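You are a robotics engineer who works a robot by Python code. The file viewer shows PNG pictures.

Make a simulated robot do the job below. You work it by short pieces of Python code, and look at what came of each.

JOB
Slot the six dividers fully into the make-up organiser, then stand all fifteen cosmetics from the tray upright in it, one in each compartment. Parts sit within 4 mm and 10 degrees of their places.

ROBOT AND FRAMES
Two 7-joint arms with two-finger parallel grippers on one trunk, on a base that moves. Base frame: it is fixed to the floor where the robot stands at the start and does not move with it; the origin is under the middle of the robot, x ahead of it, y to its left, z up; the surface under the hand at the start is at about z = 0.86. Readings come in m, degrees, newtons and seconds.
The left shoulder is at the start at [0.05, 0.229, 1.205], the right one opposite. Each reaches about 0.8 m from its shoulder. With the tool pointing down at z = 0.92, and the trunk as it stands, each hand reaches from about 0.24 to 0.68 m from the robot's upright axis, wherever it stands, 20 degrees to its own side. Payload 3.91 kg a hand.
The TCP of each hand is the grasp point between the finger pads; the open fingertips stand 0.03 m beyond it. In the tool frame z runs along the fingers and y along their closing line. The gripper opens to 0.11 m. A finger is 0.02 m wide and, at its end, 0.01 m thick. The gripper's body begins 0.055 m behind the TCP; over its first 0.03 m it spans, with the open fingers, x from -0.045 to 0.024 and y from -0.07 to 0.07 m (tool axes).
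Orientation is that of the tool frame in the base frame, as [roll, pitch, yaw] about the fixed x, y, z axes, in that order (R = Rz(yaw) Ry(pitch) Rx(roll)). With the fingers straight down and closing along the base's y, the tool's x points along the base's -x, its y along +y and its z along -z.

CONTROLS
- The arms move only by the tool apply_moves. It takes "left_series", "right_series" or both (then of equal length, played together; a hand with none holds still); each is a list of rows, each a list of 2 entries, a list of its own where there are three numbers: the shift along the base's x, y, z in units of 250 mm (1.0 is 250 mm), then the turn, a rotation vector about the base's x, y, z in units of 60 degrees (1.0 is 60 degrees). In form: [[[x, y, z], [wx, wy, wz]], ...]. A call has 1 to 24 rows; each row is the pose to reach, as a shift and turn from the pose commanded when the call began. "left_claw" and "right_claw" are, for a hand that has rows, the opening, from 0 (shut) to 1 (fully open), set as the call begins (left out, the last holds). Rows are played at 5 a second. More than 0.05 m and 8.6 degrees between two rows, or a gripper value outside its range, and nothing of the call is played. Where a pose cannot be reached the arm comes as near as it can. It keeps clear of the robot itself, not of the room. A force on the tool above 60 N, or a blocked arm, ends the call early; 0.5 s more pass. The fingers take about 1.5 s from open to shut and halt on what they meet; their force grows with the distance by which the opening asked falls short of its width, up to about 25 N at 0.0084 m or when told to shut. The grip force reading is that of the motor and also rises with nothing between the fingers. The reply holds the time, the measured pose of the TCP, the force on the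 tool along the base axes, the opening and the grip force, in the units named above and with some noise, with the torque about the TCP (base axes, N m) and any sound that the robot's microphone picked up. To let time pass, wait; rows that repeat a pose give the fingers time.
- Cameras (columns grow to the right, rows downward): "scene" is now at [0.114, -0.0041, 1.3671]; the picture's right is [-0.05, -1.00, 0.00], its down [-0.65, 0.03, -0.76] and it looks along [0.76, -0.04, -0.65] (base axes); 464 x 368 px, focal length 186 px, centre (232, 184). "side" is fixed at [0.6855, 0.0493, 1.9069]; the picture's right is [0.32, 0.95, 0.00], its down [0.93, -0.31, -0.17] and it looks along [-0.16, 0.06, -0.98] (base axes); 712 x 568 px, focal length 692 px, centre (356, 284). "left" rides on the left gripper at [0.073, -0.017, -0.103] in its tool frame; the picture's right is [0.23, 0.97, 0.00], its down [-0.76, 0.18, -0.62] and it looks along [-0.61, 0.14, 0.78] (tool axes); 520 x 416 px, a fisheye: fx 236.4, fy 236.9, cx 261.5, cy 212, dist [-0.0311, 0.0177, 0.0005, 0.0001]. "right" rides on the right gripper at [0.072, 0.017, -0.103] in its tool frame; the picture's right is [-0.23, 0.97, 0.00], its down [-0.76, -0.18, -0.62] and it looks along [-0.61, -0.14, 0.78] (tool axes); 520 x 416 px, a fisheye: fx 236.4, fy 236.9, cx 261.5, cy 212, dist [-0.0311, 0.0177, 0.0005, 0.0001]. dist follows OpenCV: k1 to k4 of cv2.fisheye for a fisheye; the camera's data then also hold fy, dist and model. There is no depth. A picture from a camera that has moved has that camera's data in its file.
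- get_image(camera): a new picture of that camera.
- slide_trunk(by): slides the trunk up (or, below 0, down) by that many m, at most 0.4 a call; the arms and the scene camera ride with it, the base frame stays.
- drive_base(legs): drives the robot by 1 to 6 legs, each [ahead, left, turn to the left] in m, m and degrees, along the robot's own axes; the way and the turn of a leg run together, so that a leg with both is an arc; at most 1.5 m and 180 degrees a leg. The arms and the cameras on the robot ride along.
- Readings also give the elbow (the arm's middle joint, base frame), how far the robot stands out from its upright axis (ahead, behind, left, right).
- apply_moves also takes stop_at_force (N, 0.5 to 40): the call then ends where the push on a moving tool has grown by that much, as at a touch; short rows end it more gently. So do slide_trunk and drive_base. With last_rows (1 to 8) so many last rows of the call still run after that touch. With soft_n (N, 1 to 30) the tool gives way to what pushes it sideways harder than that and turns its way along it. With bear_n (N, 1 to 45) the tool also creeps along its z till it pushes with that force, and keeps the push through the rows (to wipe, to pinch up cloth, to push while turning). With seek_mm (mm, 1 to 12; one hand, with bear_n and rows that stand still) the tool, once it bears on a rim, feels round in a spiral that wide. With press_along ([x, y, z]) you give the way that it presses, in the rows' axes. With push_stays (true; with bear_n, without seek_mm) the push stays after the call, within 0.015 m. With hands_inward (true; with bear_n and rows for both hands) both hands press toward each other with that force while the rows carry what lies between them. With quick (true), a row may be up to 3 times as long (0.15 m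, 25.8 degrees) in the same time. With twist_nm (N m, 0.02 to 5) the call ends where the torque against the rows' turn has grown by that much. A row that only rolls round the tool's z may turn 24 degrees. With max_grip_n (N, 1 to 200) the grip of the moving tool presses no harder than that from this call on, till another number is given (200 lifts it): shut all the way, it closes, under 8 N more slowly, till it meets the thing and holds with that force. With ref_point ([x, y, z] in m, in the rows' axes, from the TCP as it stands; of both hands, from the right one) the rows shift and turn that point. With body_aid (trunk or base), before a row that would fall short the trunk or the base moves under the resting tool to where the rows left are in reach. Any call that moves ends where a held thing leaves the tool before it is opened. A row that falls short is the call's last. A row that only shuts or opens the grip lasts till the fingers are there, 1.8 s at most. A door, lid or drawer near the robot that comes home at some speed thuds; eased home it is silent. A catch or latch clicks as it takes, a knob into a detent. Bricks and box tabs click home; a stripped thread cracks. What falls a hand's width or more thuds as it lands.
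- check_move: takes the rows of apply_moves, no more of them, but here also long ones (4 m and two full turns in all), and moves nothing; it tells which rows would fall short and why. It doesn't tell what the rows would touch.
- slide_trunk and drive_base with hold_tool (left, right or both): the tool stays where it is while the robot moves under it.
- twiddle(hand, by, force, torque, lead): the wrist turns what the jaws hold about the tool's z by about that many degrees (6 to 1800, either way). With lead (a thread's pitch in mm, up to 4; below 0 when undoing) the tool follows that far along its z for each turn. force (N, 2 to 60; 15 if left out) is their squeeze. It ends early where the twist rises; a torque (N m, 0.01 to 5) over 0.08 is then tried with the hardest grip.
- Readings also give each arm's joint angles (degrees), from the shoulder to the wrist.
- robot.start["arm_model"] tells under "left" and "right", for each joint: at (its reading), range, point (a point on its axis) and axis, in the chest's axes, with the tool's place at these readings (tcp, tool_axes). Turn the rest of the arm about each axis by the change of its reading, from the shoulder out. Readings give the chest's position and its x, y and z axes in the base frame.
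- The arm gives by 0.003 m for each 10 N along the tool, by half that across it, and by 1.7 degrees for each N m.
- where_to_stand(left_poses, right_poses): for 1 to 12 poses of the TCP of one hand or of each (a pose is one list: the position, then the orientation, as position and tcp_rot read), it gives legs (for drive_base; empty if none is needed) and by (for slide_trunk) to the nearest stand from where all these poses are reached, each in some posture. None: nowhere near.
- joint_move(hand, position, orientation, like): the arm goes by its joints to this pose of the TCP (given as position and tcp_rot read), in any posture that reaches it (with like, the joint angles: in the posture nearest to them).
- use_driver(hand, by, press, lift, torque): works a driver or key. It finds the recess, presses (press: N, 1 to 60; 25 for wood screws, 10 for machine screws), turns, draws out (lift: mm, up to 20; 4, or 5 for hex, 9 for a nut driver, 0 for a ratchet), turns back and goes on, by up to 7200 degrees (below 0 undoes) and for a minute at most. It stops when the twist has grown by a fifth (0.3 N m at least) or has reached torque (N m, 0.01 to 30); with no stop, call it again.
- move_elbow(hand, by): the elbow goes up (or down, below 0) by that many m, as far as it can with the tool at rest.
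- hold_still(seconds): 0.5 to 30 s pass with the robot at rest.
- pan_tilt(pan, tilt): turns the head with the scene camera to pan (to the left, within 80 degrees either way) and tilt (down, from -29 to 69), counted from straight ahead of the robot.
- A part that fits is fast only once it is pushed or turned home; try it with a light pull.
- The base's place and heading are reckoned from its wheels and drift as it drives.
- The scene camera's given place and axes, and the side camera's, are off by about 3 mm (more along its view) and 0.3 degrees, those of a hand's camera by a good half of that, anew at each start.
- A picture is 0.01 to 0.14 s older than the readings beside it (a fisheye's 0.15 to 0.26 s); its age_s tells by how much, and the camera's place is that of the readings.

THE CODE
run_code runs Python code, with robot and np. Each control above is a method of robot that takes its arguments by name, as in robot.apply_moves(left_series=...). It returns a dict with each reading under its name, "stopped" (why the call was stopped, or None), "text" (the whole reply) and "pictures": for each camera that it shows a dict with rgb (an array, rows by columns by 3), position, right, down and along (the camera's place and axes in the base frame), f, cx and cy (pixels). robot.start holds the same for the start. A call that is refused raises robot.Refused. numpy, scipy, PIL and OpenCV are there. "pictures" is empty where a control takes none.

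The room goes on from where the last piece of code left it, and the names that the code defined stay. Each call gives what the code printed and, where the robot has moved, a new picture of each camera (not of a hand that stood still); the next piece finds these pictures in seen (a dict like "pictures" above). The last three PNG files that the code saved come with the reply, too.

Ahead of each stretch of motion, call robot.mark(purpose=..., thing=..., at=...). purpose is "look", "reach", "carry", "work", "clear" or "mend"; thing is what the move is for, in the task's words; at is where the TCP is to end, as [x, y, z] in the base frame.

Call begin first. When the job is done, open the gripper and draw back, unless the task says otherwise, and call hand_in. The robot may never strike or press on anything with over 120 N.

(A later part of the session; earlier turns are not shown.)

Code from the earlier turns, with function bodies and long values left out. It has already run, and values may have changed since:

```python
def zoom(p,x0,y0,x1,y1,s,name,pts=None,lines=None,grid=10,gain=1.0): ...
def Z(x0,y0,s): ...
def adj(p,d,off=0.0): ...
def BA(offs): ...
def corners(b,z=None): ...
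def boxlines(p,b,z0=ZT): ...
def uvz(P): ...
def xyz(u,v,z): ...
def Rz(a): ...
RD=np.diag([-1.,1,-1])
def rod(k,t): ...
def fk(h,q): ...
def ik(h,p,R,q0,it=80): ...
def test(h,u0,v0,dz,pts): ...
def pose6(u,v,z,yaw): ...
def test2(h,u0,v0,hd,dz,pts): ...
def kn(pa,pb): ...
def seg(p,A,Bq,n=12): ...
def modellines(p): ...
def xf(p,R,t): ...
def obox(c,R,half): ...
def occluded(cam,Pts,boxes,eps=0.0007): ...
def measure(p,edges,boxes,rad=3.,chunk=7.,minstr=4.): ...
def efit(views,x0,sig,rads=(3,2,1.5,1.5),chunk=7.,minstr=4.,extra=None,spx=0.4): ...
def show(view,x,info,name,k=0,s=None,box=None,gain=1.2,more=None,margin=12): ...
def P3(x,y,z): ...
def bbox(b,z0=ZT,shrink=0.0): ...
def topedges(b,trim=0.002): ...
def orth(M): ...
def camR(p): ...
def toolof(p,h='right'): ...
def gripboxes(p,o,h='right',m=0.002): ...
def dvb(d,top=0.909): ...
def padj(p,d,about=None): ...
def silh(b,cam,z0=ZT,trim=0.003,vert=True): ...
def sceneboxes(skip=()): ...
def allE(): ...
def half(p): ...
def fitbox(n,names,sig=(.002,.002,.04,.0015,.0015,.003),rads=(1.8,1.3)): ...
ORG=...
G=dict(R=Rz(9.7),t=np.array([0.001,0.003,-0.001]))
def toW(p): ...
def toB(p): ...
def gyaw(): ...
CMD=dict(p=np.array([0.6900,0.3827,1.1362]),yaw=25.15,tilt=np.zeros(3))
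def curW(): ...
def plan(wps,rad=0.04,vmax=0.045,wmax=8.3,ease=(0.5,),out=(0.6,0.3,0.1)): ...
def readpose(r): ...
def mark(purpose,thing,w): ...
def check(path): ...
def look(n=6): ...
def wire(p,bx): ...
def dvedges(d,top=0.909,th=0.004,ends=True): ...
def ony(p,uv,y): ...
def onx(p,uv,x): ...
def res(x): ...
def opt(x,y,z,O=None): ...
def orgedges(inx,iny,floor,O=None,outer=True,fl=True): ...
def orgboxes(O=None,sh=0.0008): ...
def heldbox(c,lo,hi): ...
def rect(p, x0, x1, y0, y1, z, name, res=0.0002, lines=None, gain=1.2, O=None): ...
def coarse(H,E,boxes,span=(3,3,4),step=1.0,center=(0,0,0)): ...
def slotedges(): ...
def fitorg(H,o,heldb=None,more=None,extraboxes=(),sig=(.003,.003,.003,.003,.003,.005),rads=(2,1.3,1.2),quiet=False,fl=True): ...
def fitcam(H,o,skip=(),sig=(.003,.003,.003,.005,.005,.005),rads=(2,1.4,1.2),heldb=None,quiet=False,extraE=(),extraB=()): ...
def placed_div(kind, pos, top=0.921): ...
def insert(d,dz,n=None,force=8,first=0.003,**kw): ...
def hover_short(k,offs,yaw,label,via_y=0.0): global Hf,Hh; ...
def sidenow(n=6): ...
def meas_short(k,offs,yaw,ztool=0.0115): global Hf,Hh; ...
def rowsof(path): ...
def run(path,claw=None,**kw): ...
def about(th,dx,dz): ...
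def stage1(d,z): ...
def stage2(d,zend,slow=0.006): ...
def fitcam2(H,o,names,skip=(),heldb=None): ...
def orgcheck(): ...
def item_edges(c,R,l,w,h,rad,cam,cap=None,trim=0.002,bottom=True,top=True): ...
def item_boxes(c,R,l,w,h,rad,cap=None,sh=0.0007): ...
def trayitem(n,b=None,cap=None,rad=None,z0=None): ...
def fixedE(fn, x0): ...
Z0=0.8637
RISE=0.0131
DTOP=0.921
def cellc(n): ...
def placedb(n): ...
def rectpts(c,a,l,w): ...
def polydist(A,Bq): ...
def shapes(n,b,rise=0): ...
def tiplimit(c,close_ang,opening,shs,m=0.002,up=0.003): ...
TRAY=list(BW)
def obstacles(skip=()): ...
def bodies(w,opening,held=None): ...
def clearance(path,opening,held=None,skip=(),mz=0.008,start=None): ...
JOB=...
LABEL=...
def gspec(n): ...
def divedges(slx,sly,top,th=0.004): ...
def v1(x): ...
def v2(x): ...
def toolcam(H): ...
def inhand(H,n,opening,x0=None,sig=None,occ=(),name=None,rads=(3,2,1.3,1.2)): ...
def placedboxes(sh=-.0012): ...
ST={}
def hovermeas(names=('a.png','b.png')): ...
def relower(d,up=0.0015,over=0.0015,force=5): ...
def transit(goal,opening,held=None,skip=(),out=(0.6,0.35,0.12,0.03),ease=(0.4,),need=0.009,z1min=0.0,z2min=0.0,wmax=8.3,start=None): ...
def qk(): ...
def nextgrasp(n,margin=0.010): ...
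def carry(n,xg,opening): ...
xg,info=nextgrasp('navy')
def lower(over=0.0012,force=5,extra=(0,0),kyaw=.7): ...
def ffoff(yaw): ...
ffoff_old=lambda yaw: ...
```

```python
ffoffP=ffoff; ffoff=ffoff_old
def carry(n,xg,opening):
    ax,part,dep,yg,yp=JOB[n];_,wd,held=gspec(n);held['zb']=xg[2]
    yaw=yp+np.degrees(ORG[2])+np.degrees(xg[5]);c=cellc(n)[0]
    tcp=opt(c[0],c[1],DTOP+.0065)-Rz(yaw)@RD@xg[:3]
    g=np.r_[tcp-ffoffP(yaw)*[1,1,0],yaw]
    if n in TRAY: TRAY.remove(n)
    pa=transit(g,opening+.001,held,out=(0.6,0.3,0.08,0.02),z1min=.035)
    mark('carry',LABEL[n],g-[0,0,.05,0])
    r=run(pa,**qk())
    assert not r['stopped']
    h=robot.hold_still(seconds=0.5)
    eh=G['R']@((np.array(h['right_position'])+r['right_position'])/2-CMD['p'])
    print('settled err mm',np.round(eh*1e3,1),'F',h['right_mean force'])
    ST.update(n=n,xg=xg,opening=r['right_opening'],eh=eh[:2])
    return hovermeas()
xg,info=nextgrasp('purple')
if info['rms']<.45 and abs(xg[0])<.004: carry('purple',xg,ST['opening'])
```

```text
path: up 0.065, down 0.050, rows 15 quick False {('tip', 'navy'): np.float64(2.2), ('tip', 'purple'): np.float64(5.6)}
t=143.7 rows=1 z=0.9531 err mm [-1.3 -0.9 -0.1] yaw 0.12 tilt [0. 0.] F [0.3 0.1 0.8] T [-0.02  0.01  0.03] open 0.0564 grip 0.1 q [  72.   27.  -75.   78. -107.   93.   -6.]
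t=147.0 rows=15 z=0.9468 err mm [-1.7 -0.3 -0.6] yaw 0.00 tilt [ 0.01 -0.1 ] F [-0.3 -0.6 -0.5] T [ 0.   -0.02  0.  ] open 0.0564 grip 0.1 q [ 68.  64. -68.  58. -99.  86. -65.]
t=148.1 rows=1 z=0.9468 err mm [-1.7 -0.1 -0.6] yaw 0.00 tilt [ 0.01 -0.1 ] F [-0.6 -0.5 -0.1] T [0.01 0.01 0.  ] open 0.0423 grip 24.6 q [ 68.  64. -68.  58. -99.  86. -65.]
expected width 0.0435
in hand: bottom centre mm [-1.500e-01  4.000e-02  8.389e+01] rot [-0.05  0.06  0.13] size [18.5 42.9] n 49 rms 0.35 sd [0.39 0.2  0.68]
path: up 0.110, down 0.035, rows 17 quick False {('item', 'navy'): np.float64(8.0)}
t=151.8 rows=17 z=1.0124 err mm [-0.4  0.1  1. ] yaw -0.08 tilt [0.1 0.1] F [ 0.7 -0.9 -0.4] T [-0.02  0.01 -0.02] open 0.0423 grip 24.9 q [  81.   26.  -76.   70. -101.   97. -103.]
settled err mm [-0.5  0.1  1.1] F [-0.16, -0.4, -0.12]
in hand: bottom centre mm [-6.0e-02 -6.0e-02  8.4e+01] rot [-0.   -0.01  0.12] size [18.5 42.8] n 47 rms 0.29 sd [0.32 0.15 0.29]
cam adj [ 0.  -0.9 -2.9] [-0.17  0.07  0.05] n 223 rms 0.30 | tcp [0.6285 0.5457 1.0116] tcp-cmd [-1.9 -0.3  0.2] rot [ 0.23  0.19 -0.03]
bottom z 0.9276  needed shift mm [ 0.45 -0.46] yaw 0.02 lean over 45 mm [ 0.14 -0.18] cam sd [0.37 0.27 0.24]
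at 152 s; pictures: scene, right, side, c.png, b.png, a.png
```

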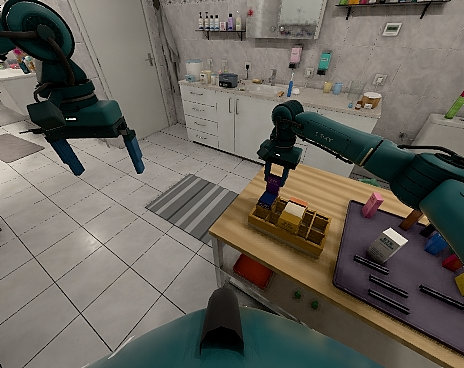

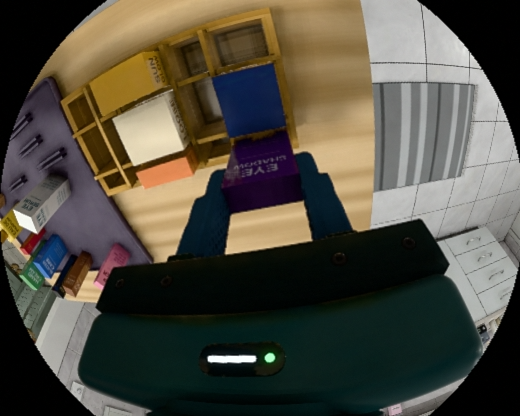

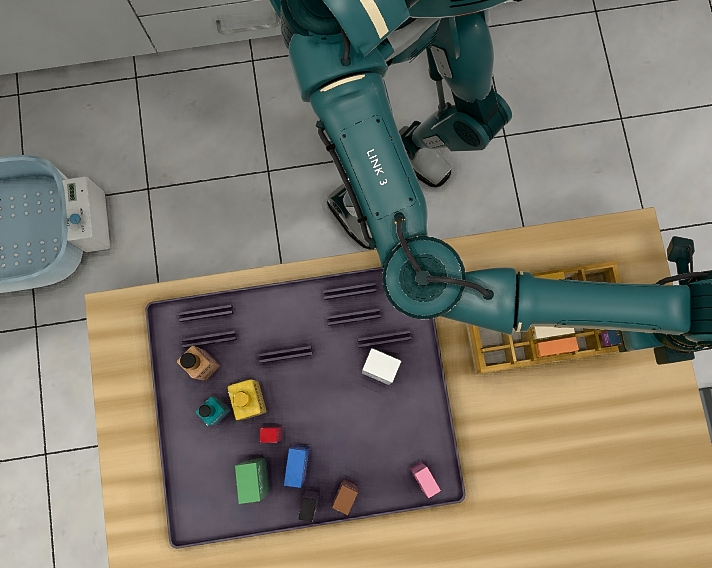

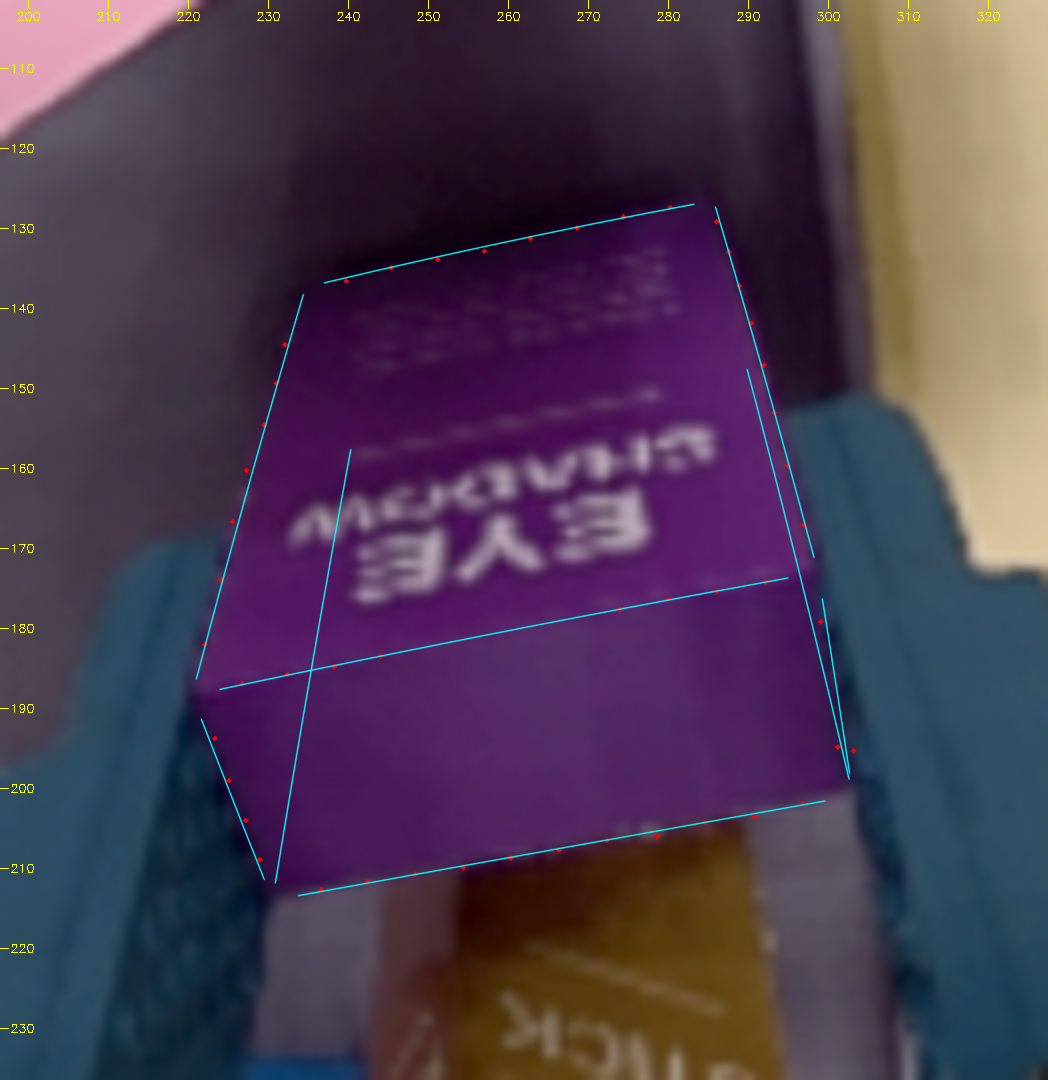

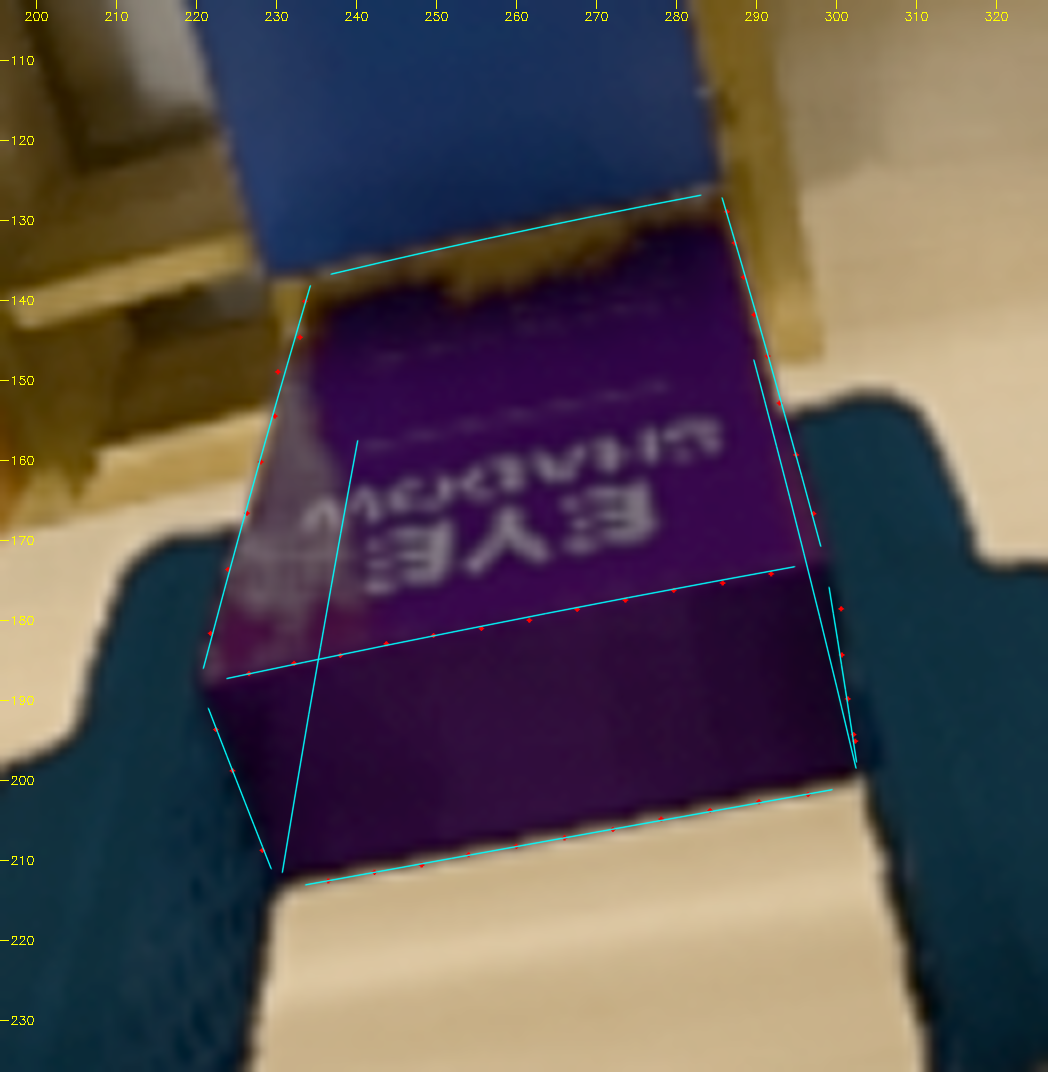

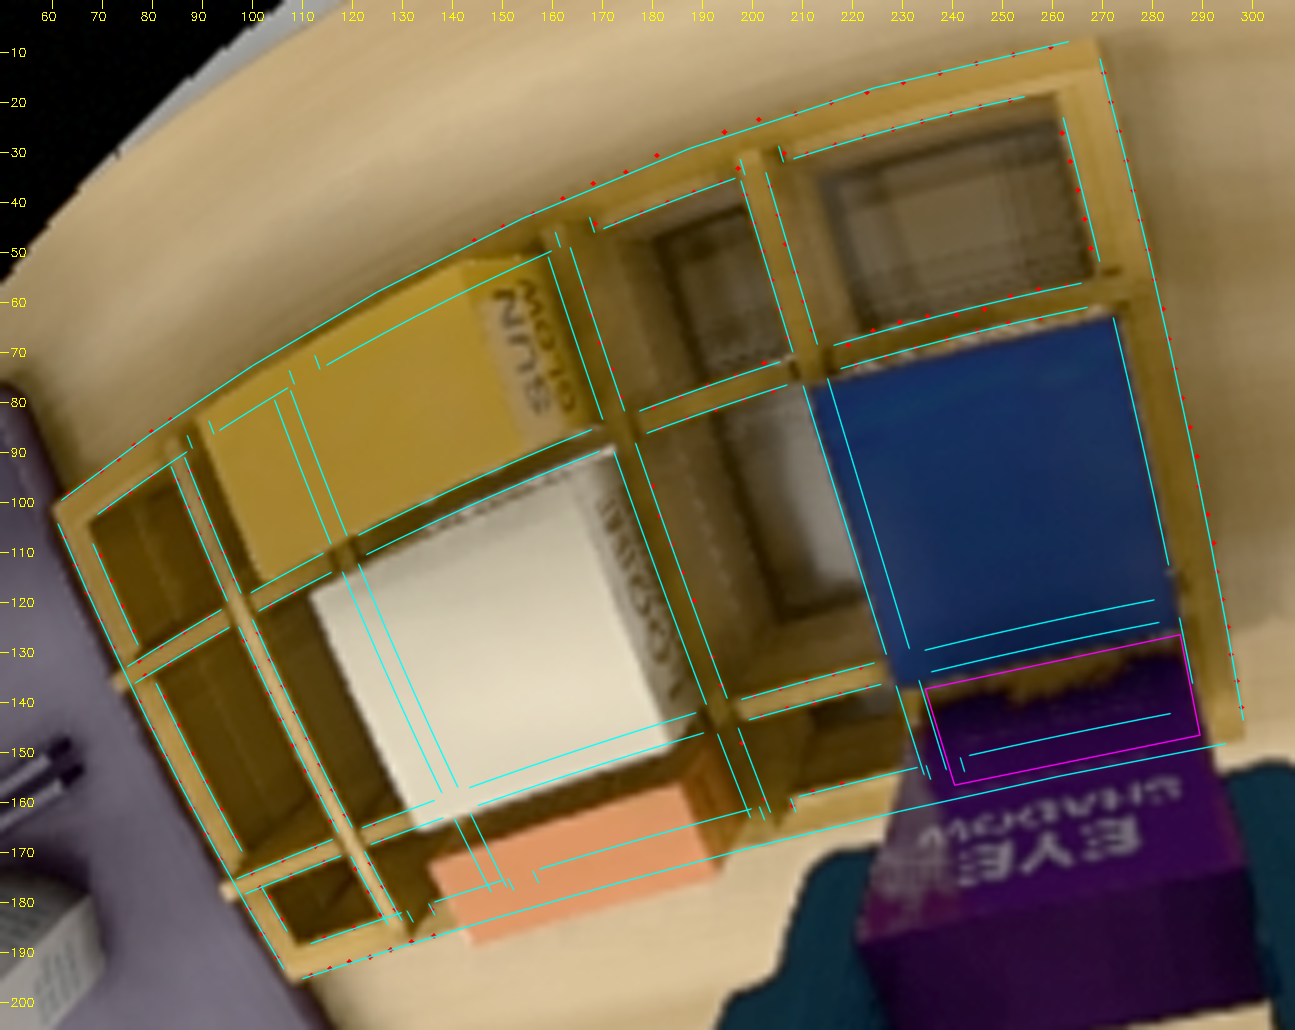

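```python
r=lower()
if ST['seated']:
    xg,info=nextgrasp('red')
    if info['rms']<.45 and abs(xg[0])<.004: carry('red',xg,ST['opening'])
```

```text
shift mm [ 0.48 -0.23]
t=155.3 rows=13 z=0.9610 err mm [-0.8 -1.6  1.4] yaw -0.09 tilt [-0.   0.1] F [-0.2 -0.6  1.8] T [-0.11  0.01 -0.01] open 0.0423 grip 24.8 q [  76.   26.  -78.   68. -104.   92. -104.]
item bottom at 0.8770 (floor 0.8768)
release clearance 0.0077268151447076085
t=157.0 rows=5 z=0.9935 err mm [-0.4 -0.   1. ] yaw -0.09 tilt [-0.   0.2] F [-0.1 -0.7 -0.5] T [-0.   -0.04  0.04] open 0.0501 grip 0.1 q [  79.   26.  -76.   69. -102.   95. -104.]
path: up 0.035, down 0.065, rows 18 quick False {('tip', 'green'): np.float64(9.4), ('finger', 'green'): np.float64(4.4), ('tip', 'yellow'): np.float64(6.0), ('tip', 'red'): np.float64(4.9)}
t=160.9 rows=18 z=0.9405 err mm [ 0.2 -1.9 -1.5] yaw 0.10 tilt [-0.1   0.01] F [-0.4  0.4  0.2] T [ 0.03  0.01 -0.01] open 0.0284 grip 0.0 q [ 58.  95. -76.  85. -86.  73. -57.]
t=161.5 rows=1 z=0.9405 err mm [ 0.2 -1.9 -1.5] yaw 0.10 tilt [-0.1   0.01] F [0.3 0.2 0. ] T [ 0.   -0.02  0.01] open 0.0178 grip 24.3 q [ 58.  95. -76.  85. -86.  73. -57.]
expected width 0.0188
in hand: bottom centre mm [ 0.55 -0.11 78.32] rot [ 0.19 -0.24 -0.01] size [22.3 18.8] n 33 rms 0.28 sd [0.4  0.15 0.75]
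path: up 0.110, down 0.050, rows 16 quick False {('tip', 'yellow'): np.float64(10.8), ('tip', 'green'): np.float64(14.4), ('finger', 'green'): np.float64(9.4), ('item', 'orange'): np.float64(6.4), ('item', 'cream'): np.float64(7.5), ('item', 'blue'): np.float64(14.7)}
t=165.2 rows=16 z=1.0059 err mm [-0.  -0.1  0.1] yaw -0.04 tilt [0.  0.1] F [ 0.5 -0.8  0.2] T [-0.01  0.01  0.01] open 0.018 grip 25.8 q [  72.   50.  -68.   94. -101.   99.  -14.]
settled err mm [-0.1 -0.2  0.3] F [0.39, 0.29, -0.27]
in hand: bottom centre mm [ 0.59 -0.2  78.35] rot [ 0.32 -0.24 -0.05] size [22.3 18.8] n 27 rms 0.30 sd [0.38 0.15 0.35]
cam adj [-0.6 -1.5 -2.7] [-0.05 -0.06  0.19] n 173 rms 0.24 | tcp [0.6301 0.4124 1.006 ] tcp-cmd [-0.4  0.2  0.1] rot [ 0.12 -0.14  0.07]
bottom z 0.9276  needed shift mm [-1.21 -0.59] yaw -0.11 lean over 45 mm [0.14 0.09] cam sd [0.4  0.35 0.26]
at 166 s; pictures: scene, right, side, c.png, b.png, a.png
```

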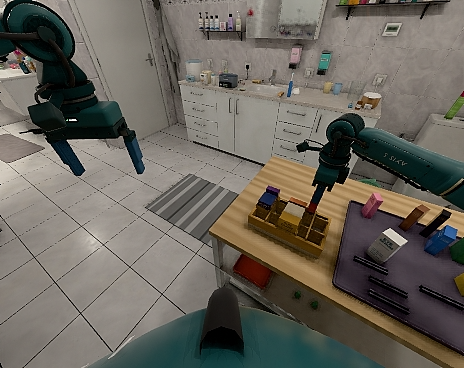

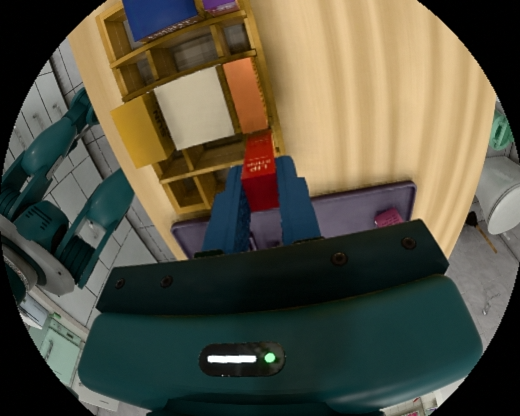

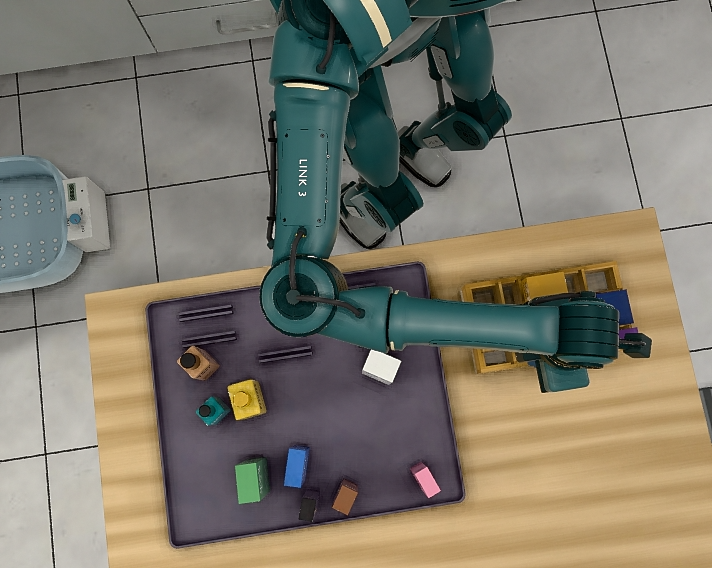

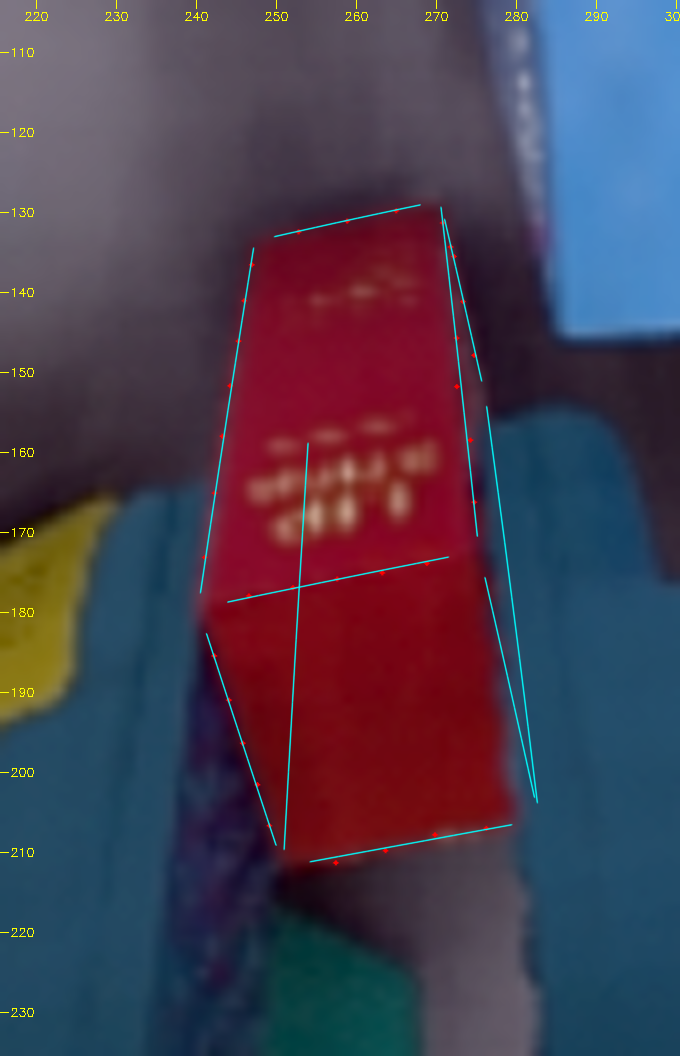

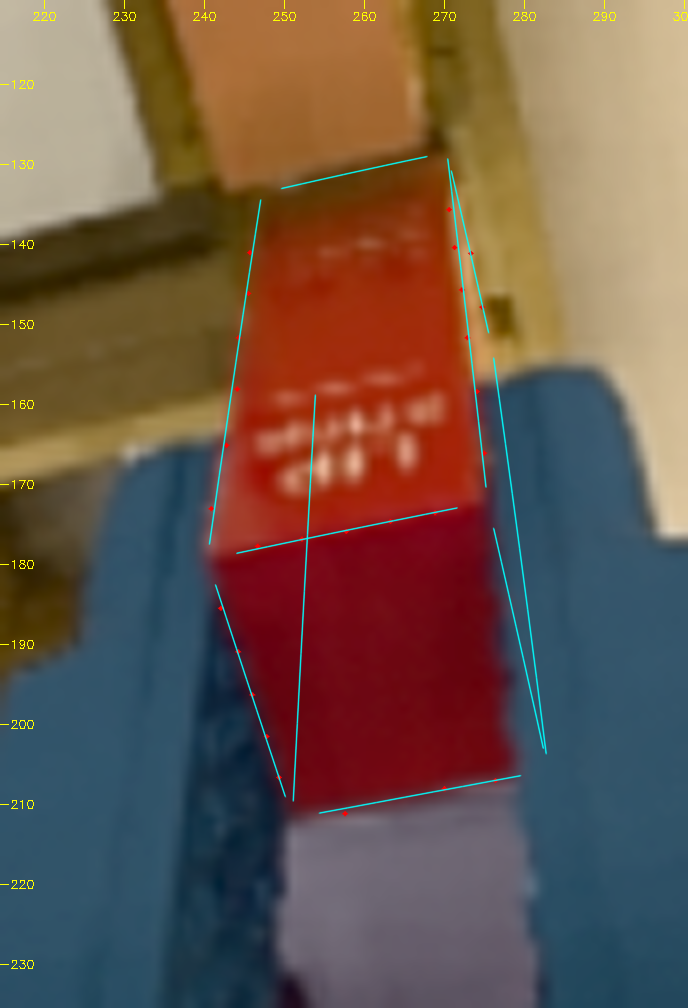

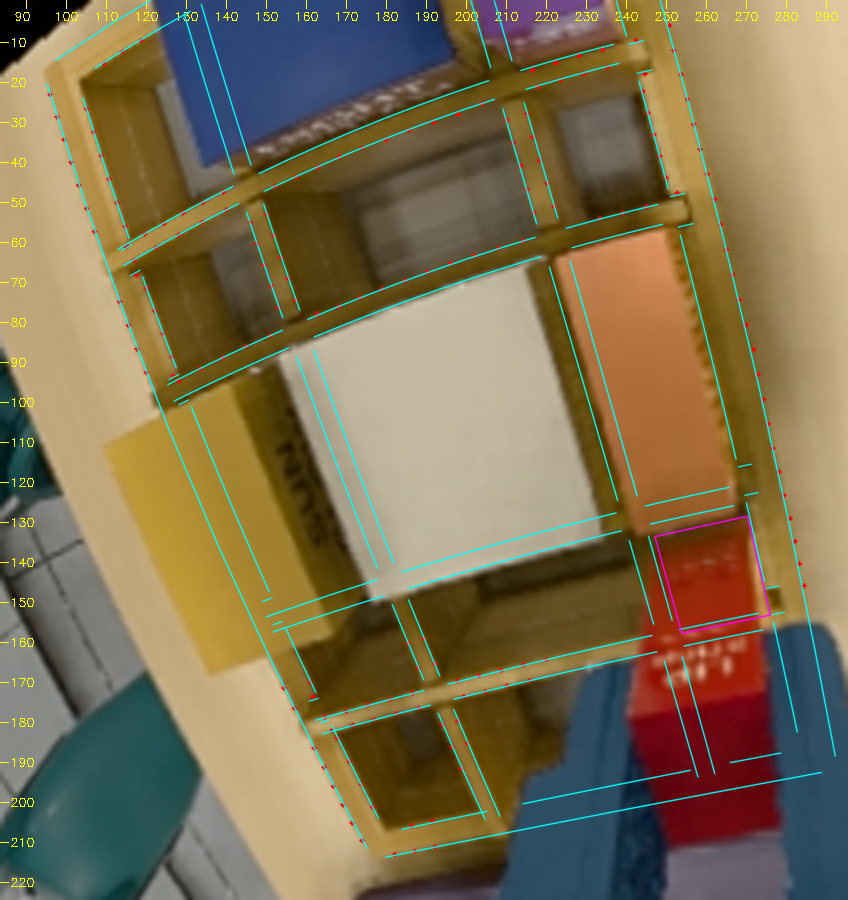

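```python
r=lower()
if ST['seated']:
    xg,info=nextgrasp('blue')
    if info['rms']<.45 and abs(xg[0])<.004: carry('blue',xg,ST['opening'])
```

```text
shift mm [-0.96 -0.51]
t=168.6 rows=13 z=0.9550 err mm [-1.2 -1.   1. ] yaw 0.04 tilt [0.  0.1] F [ 0.6 -1.   2.5] T [-0.07 -0.02 -0.03] open 0.018 grip 25.5 q [  67.   50.  -70.   93. -104.   93.  -15.]
item bottom at 0.8766 (floor 0.8768)
path: up 0.065, down 0.050, rows 15 quick False {('tip', 'cream'): np.float64(8.1), ('tip', 'orange'): np.float64(8.2), ('tip', 'red'): np.float64(5.8), ('tip', 'blue'): np.float64(3.8), ('finger', 'green'): np.float64(14.9)}
t=169.2 rows=1 z=0.9555 err mm [ 0.3 -0.6  1.5] yaw 0.04 tilt [-0.1 -0. ] F [-0.2 -0.1 -0.2] T [ 0.01 -0.01  0.  ] open 0.0328 grip 0.0 q [  67.   50.  -70.   93. -104.   93.  -15.]
t=172.4 rows=15 z=0.9603 err mm [-1.7 -1.7 -0.1] yaw 0.10 tilt [0.12 0.07] F [-0.6  0.9  0.6] T [-0.02  0.02  0.05] open 0.0328 grip 0.1 q [  59.   84.  -67.   74.  -91.   82. -140.]
t=173.0 rows=1 z=0.9603 err mm [-1.8 -1.6 -0.1] yaw 0.10 tilt [0.12 0.07] F [-0.2 -0.   0. ] T [ 0.01 -0.03  0.  ] open 0.0216 grip 25.1 q [  59.   84.  -67.   74.  -91.   82. -140.]
expected width 0.0228
in hand: bottom centre mm [-0.68 -0.28 97.27] rot [ 0.34 -0.37  0.06] size [48.4 22.2] n 42 rms 0.33 sd [0.42 0.15 0.62]
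path: up 0.110, down 0.050, rows 15 quick False {('item', 'black'): np.float64(9.7), ('item', 'gold'): np.float64(7.1), ('item', 'red'): np.float64(4.3), ('item', 'orange'): np.float64(5.1), ('item', 'cream'): np.float64(5.1)}
t=176.5 rows=15 z=1.0236 err mm [-1.5 -1.  -1.2] yaw -0.31 tilt [0.  0.1] F [ 0.1  0.4 -0.3] T [ 0.   -0.01  0.01] open 0.0216 grip 24.4 q [ 76.  52. -72. 103. -96.  99. -96.]
settled err mm [-1.3 -0.8 -1.2] F [-0.08, 0.02, -0.25]
in hand: bottom centre mm [-0.86 -0.45 97.7 ] rot [ 0.35 -0.31 -0.04] size [48.3 22.2] n 42 rms 0.39 sd [0.28 0.17 0.29]
cam adj [-0.5 -2.6 -2.6] [-0.15 -0.12  0.07] n 199 rms 0.20 | tcp [0.5888 0.4124 1.0243] tcp-cmd [-1.3 -0.9 -0.5] rot [ 0.15  0.12 -0.09]
bottom z 0.9266  needed shift mm [-0.47  0.35] yaw -0.01 lean over 45 mm [-0.16  0.16] cam sd [0.43 0.42 0.18]
at 177 s; pictures: scene, right, side, c.png, b.png, a.png
```

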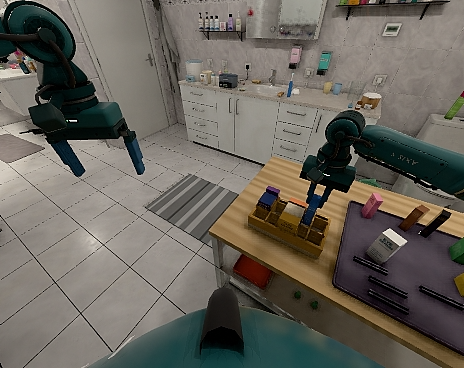

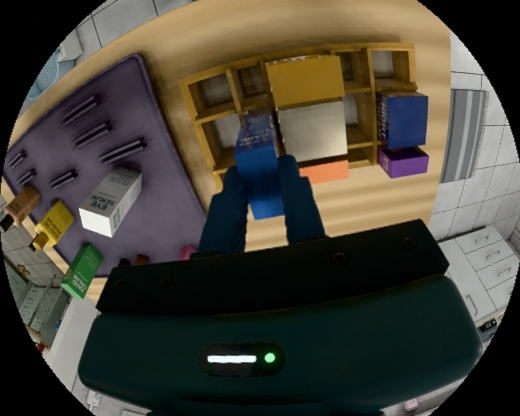

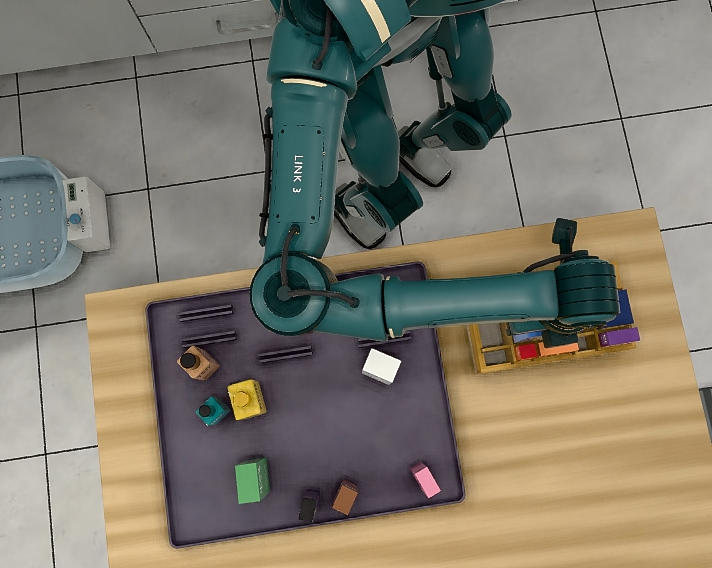

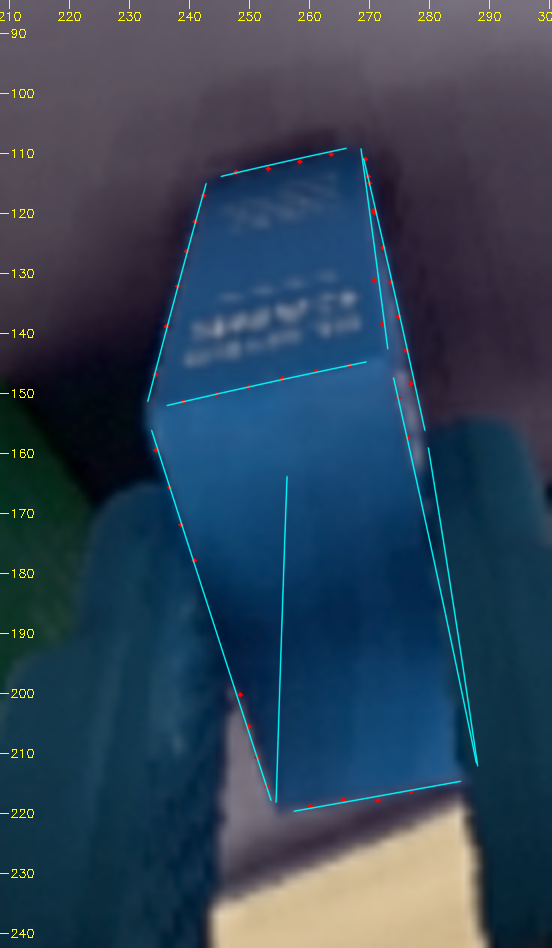

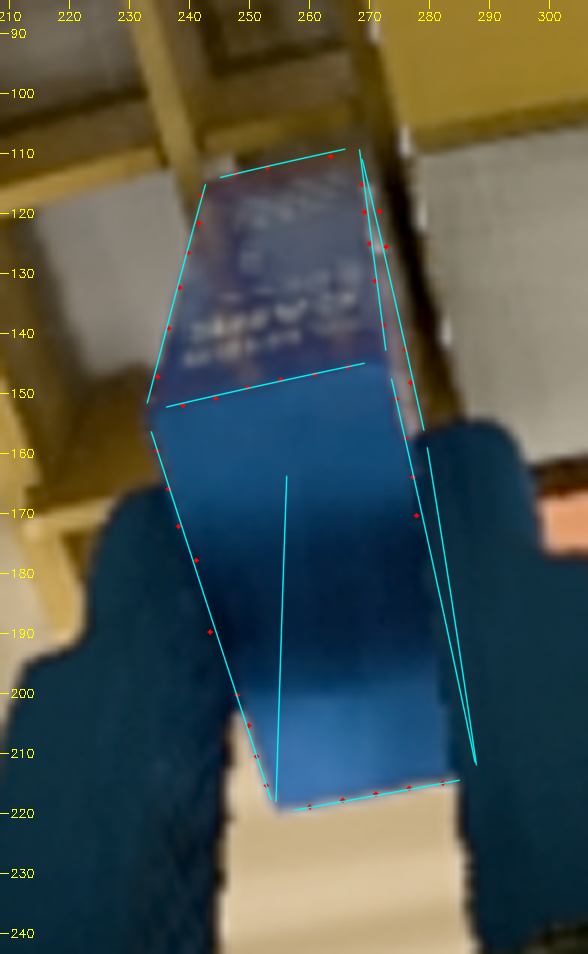

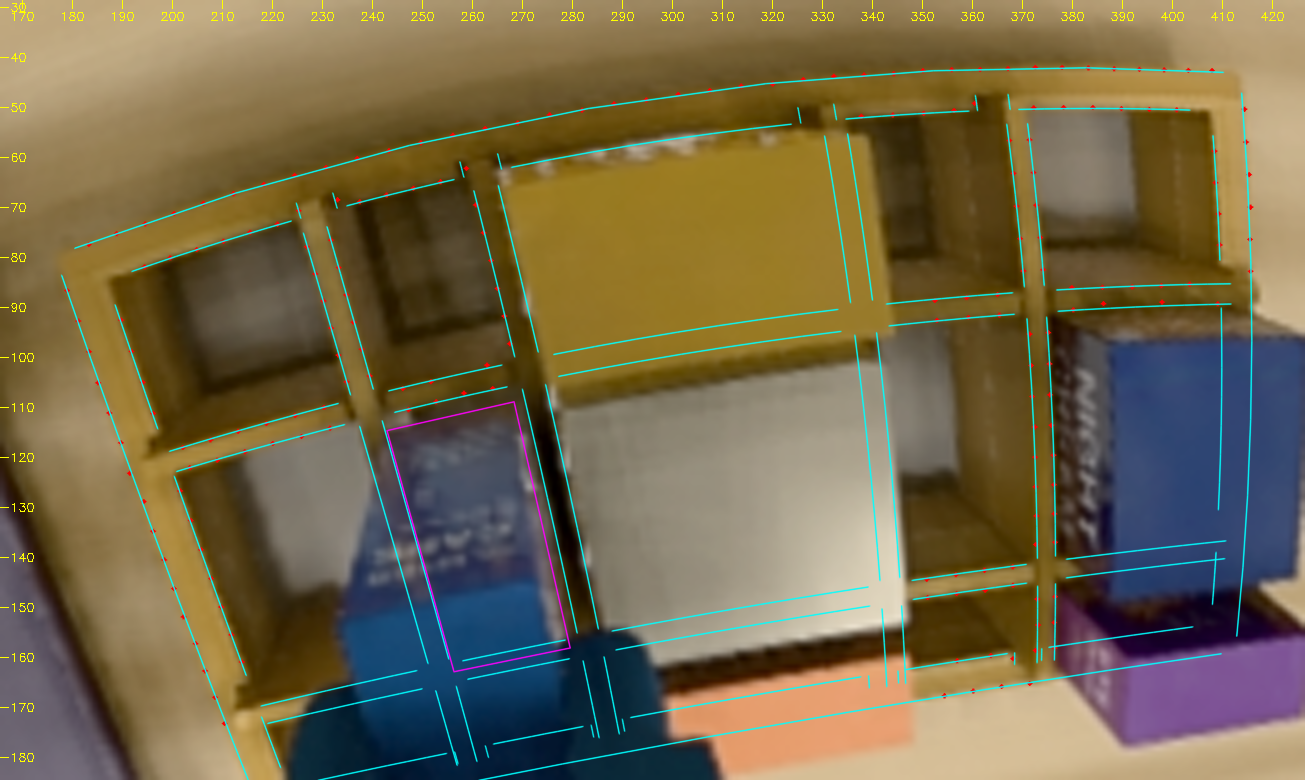

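```python
r=lower(extra=(0.0004,0.0001))
if ST['seated']:
    xg,info=nextgrasp('brown')
    if info['rms']<.45 and abs(xg[0])<.004: carry('brown',xg,ST['opening'])
```

```text
shift mm [-0.42  0.23]
t=180.0 rows=13 z=0.9740 err mm [-1.  -0.1  0.7] yaw -0.30 tilt [-0.  0.] F [ 0.4 -1.5  3. ] T [-0.02 -0.01 -0.05] open 0.0216 grip 25.0 q [  71.   52.  -74.  102. -101.   93.  -96.]
item bottom at 0.8763 (floor 0.8768)
path: up 0.065, down 0.050, rows 14 quick False {('tip', 'blue'): np.float64(3.9), ('tip', 'black'): np.float64(9.8), ('tip', 'brown'): np.float64(4.1)}
t=180.6 rows=1 z=0.9725 err mm [-1.5  0.5 -0.8] yaw -0.30 tilt [0.  0.1] F [-0.5  0.2 -0.6] T [ 0.01  0.03 -0.02] open 0.0323 grip 0.1 q [  71.   52.  -74.  102. -101.   93.  -96.]
t=183.7 rows=14 z=0.9702 err mm [-0.7 -0.5 -0.3] yaw 0.10 tilt [ 0.17 -0.11] F [-0.  -0.3  0.3] T [ 0.01  0.01 -0.01] open 0.0323 grip 0.2 q [  68.   70.  -68.   59.  -97.   88. -123.]
t=184.5 rows=1 z=0.9702 err mm [-0.8 -0.5 -0.3] yaw 0.10 tilt [ 0.11 -0.19] F [-0.1  0.2  0.3] T [-0.01  0.02 -0.01] open 0.0216 grip 25.6 q [  68.   70.  -68.   59.  -97.   88. -123.]
expected width 0.0225
in hand: bottom centre mm [  0.12  -0.34 106.67] rot [0.17 0.03 0.08] size [31.1 22.5] n 43 rms 0.25 sd [0.44 0.15 0.69]
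path: up 0.035, down 0.065, rows 14 quick False {('tip', 'black'): np.float64(14.5), ('item', 'blue'): np.float64(3.7), ('item', 'gold'): np.float64(5.4), ('item', 'cream'): np.float64(5.2)}
t=187.7 rows=14 z=1.0341 err mm [-0.8 -0.8 -0.1] yaw 0.17 tilt [0.1 0.1] F [ 1.1 -0.1  0.8] T [-0.01  0.02 -0.01] open 0.0216 grip 24.7 q [ 79.  53. -74. 112. -94.  99. -87.]
settled err mm [-0.7 -0.8  0. ] F [0.0, 0.17, -0.51]
in hand: bottom centre mm [ 4.400e-01 -6.000e-02  1.064e+02] rot [ 0.05 -0.01  0.  ] size [31.1 22.5] n 41 rms 0.38 sd [0.23 0.17 0.32]
cam adj [ 0.9 -1.3 -2.9] [-0.09 -0.06  0.09] n 134 rms 0.21 | tcp [0.5434 0.4125 1.0335] tcp-cmd [-1.2 -0.8 -0.7] rot [0.2  0.14 0.23]
bottom z 0.9271  needed shift mm [-0.   -0.36] yaw -0.31 lean over 45 mm [ 0.11 -0.11] cam sd [0.47 0.62 0.31]
at 188 s; pictures: scene, right, side, c.png, b.png, a.png
```

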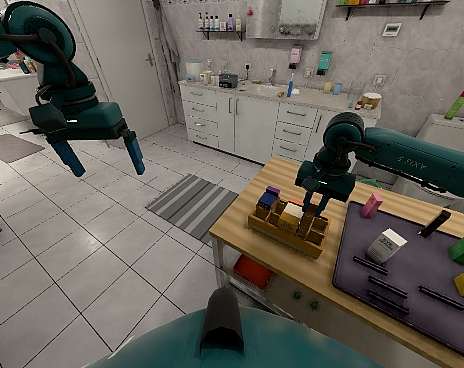

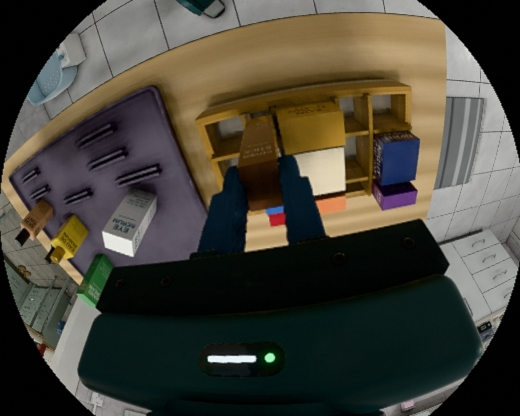

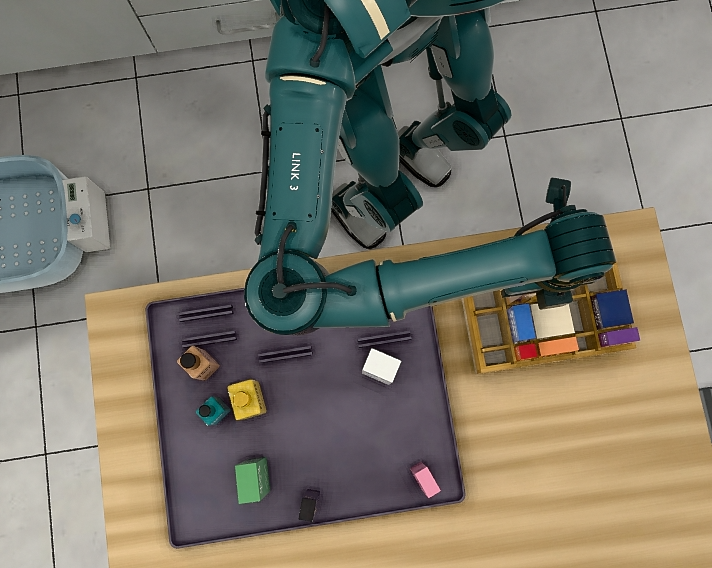

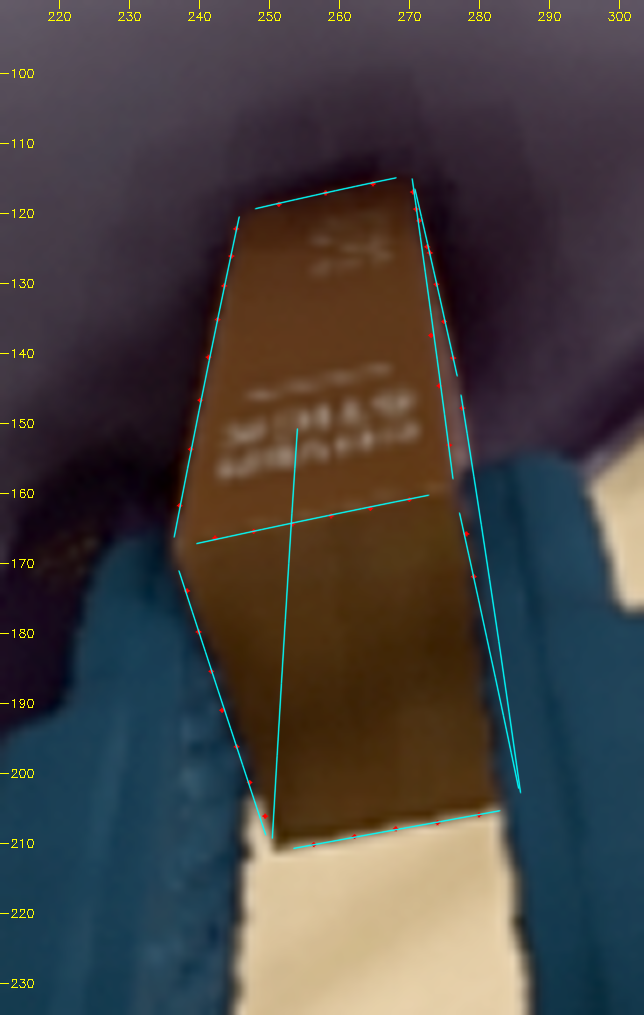

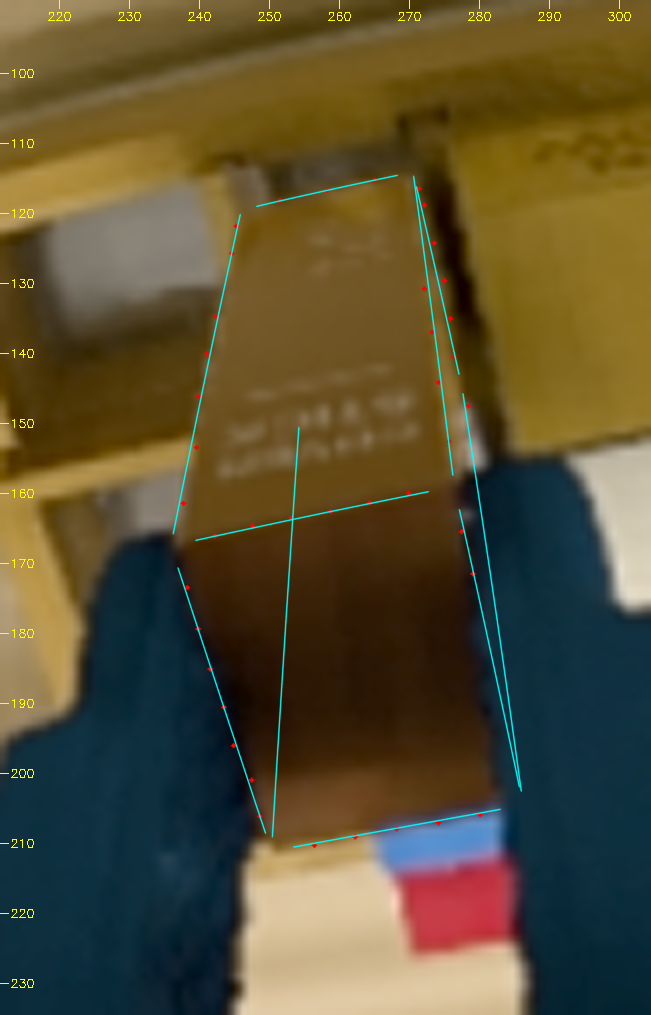

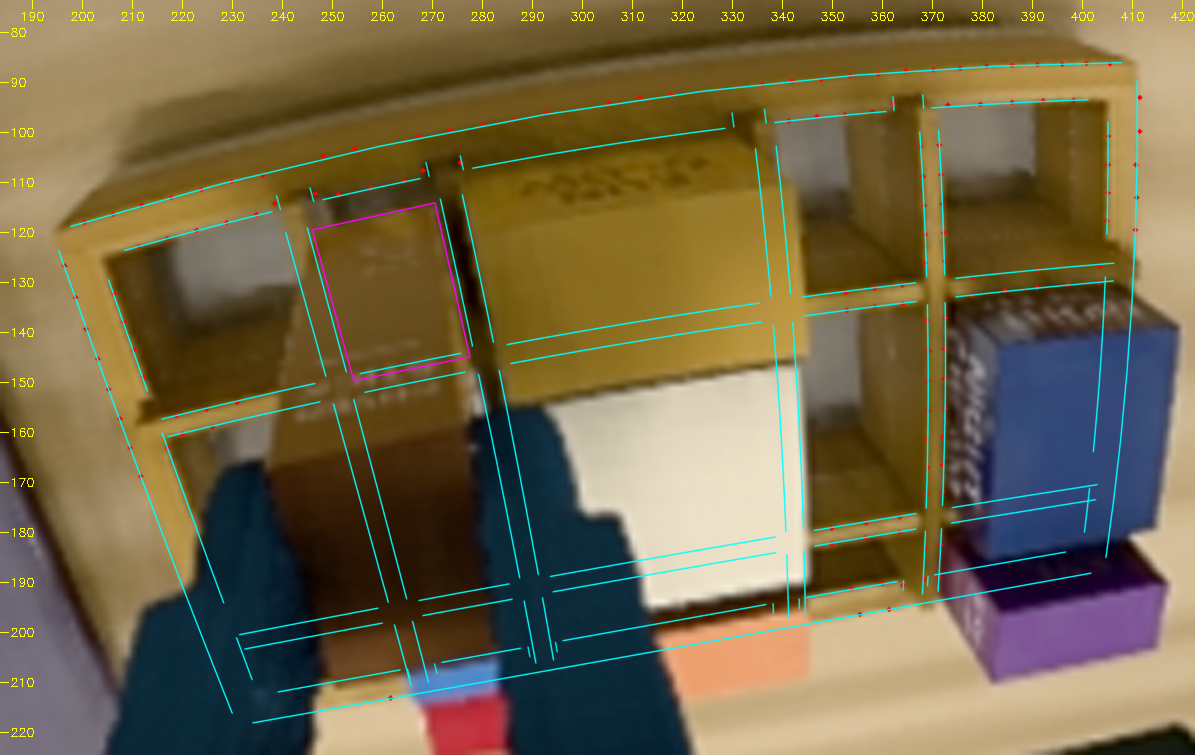

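```python
r=lower(extra=(0.0001,0.0003))
if ST['seated']:
    xg,info=nextgrasp('found')
    if info['rms']<.45 and abs(xg[0])<.004: carry('found',xg,ST['opening'])
```

```text
shift mm [ 0.05 -0.24]
t=191.6 rows=13 z=0.9840 err mm [-0.7 -1.2  2. ] yaw 0.29 tilt [-0.   0.1] F [ 0.1 -0.3  0.1] T [ 0.01  0.02 -0.03] open 0.0216 grip 24.6 q [ 76.  54. -79. 112. -98.  92. -88.]
  >> ["stopped in row 13 (right hand): the force on the tool changed by as much as was asked; the commanded pose now lies on the row's line, as far along as the tool got"]
item bottom at 0.8776 (floor 0.8768)
path: up 0.050, down 0.095, rows 24 quick False {('tip', 'blue'): np.float64(10.1), ('tip', 'brown'): np.float64(8.1), ('tip', 'found'): np.float64(4.6), ('finger', 'found'): np.float64(9.7)}
t=192.2 rows=1 z=0.9840 err mm [-0.7 -1.1  0. ] yaw 0.29 tilt [-0.   0.1] F [0.4 0.2 0.1] T [0.03 0.01 0.02] open 0.0417 grip 0.1 q [ 76.  54. -79. 112. -98.  92. -88.]
t=197.3 rows=24 z=0.9493 err mm [-1.7 -1.4  0.9] yaw 0.20 tilt [ 0.06 -0.08] F [-0.6 -0.   0. ] T [ 0.02 -0.04  0.  ] open 0.0417 grip 0.1 q [ 74. 119. -96. 102. -86.  69. -21.]
t=198.1 rows=1 z=0.9493 err mm [-1.7 -1.4  0.9] yaw 0.20 tilt [ 0.2 -0.1] F [ 0.1 -0.3  0.1] T [-0.02 -0.   -0.01] open 0.0314 grip 25.2 q [ 74. 119. -96. 102. -86.  69. -21.]
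expected width 0.0319
in hand: bottom centre mm [-5.000e-02  2.000e-02  8.458e+01] rot [ 0.01 -0.21  0.21] size [35.7 31.8] n 42 rms 0.40 sd [0.33 0.14 0.75]
path: up 0.035, down 0.020, rows 14 quick False {('item', 'white'): np.float64(13.1), ('item', 'blue'): np.float64(6.0), ('item', 'brown'): np.float64(6.2)}
t=201.4 rows=14 z=1.0116 err mm [-1.8 -0.3 -0.5] yaw 0.14 tilt [-0.2 -0.1] F [-0.6 -0.2 -0.9] T [-0.01 -0.    0.04] open 0.0314 grip 25.3 q [ 77.  60. -77. 117. -95.  94.   0.]
settled err mm [-1.8 -0.2  0.3] F [0.1, -0.04, -0.96]
in hand: bottom centre mm [-3.500e-01  2.000e-02  8.494e+01] rot [ 0.02 -0.1   0.21] size [35.7 31.7] n 34 rms 0.51 sd [0.38 0.15 0.36]
cam adj [-1.4 -0.3 -2.3] [-0.03  0.    0.11] n 60 rms 0.32 | tcp [0.5428 0.3769 1.0121] tcp-cmd [-1.5 -0.1 -0. ] rot [-0.15 -0.23  0.3 ]
bottom z 0.9271  needed shift mm [-0.39  0.46] yaw -0.30 lean over 45 mm [-0.17  0.19] cam sd [0.6  0.53 0.52]
at 202 s; pictures: scene, right, side, c.png, b.png, a.png
```

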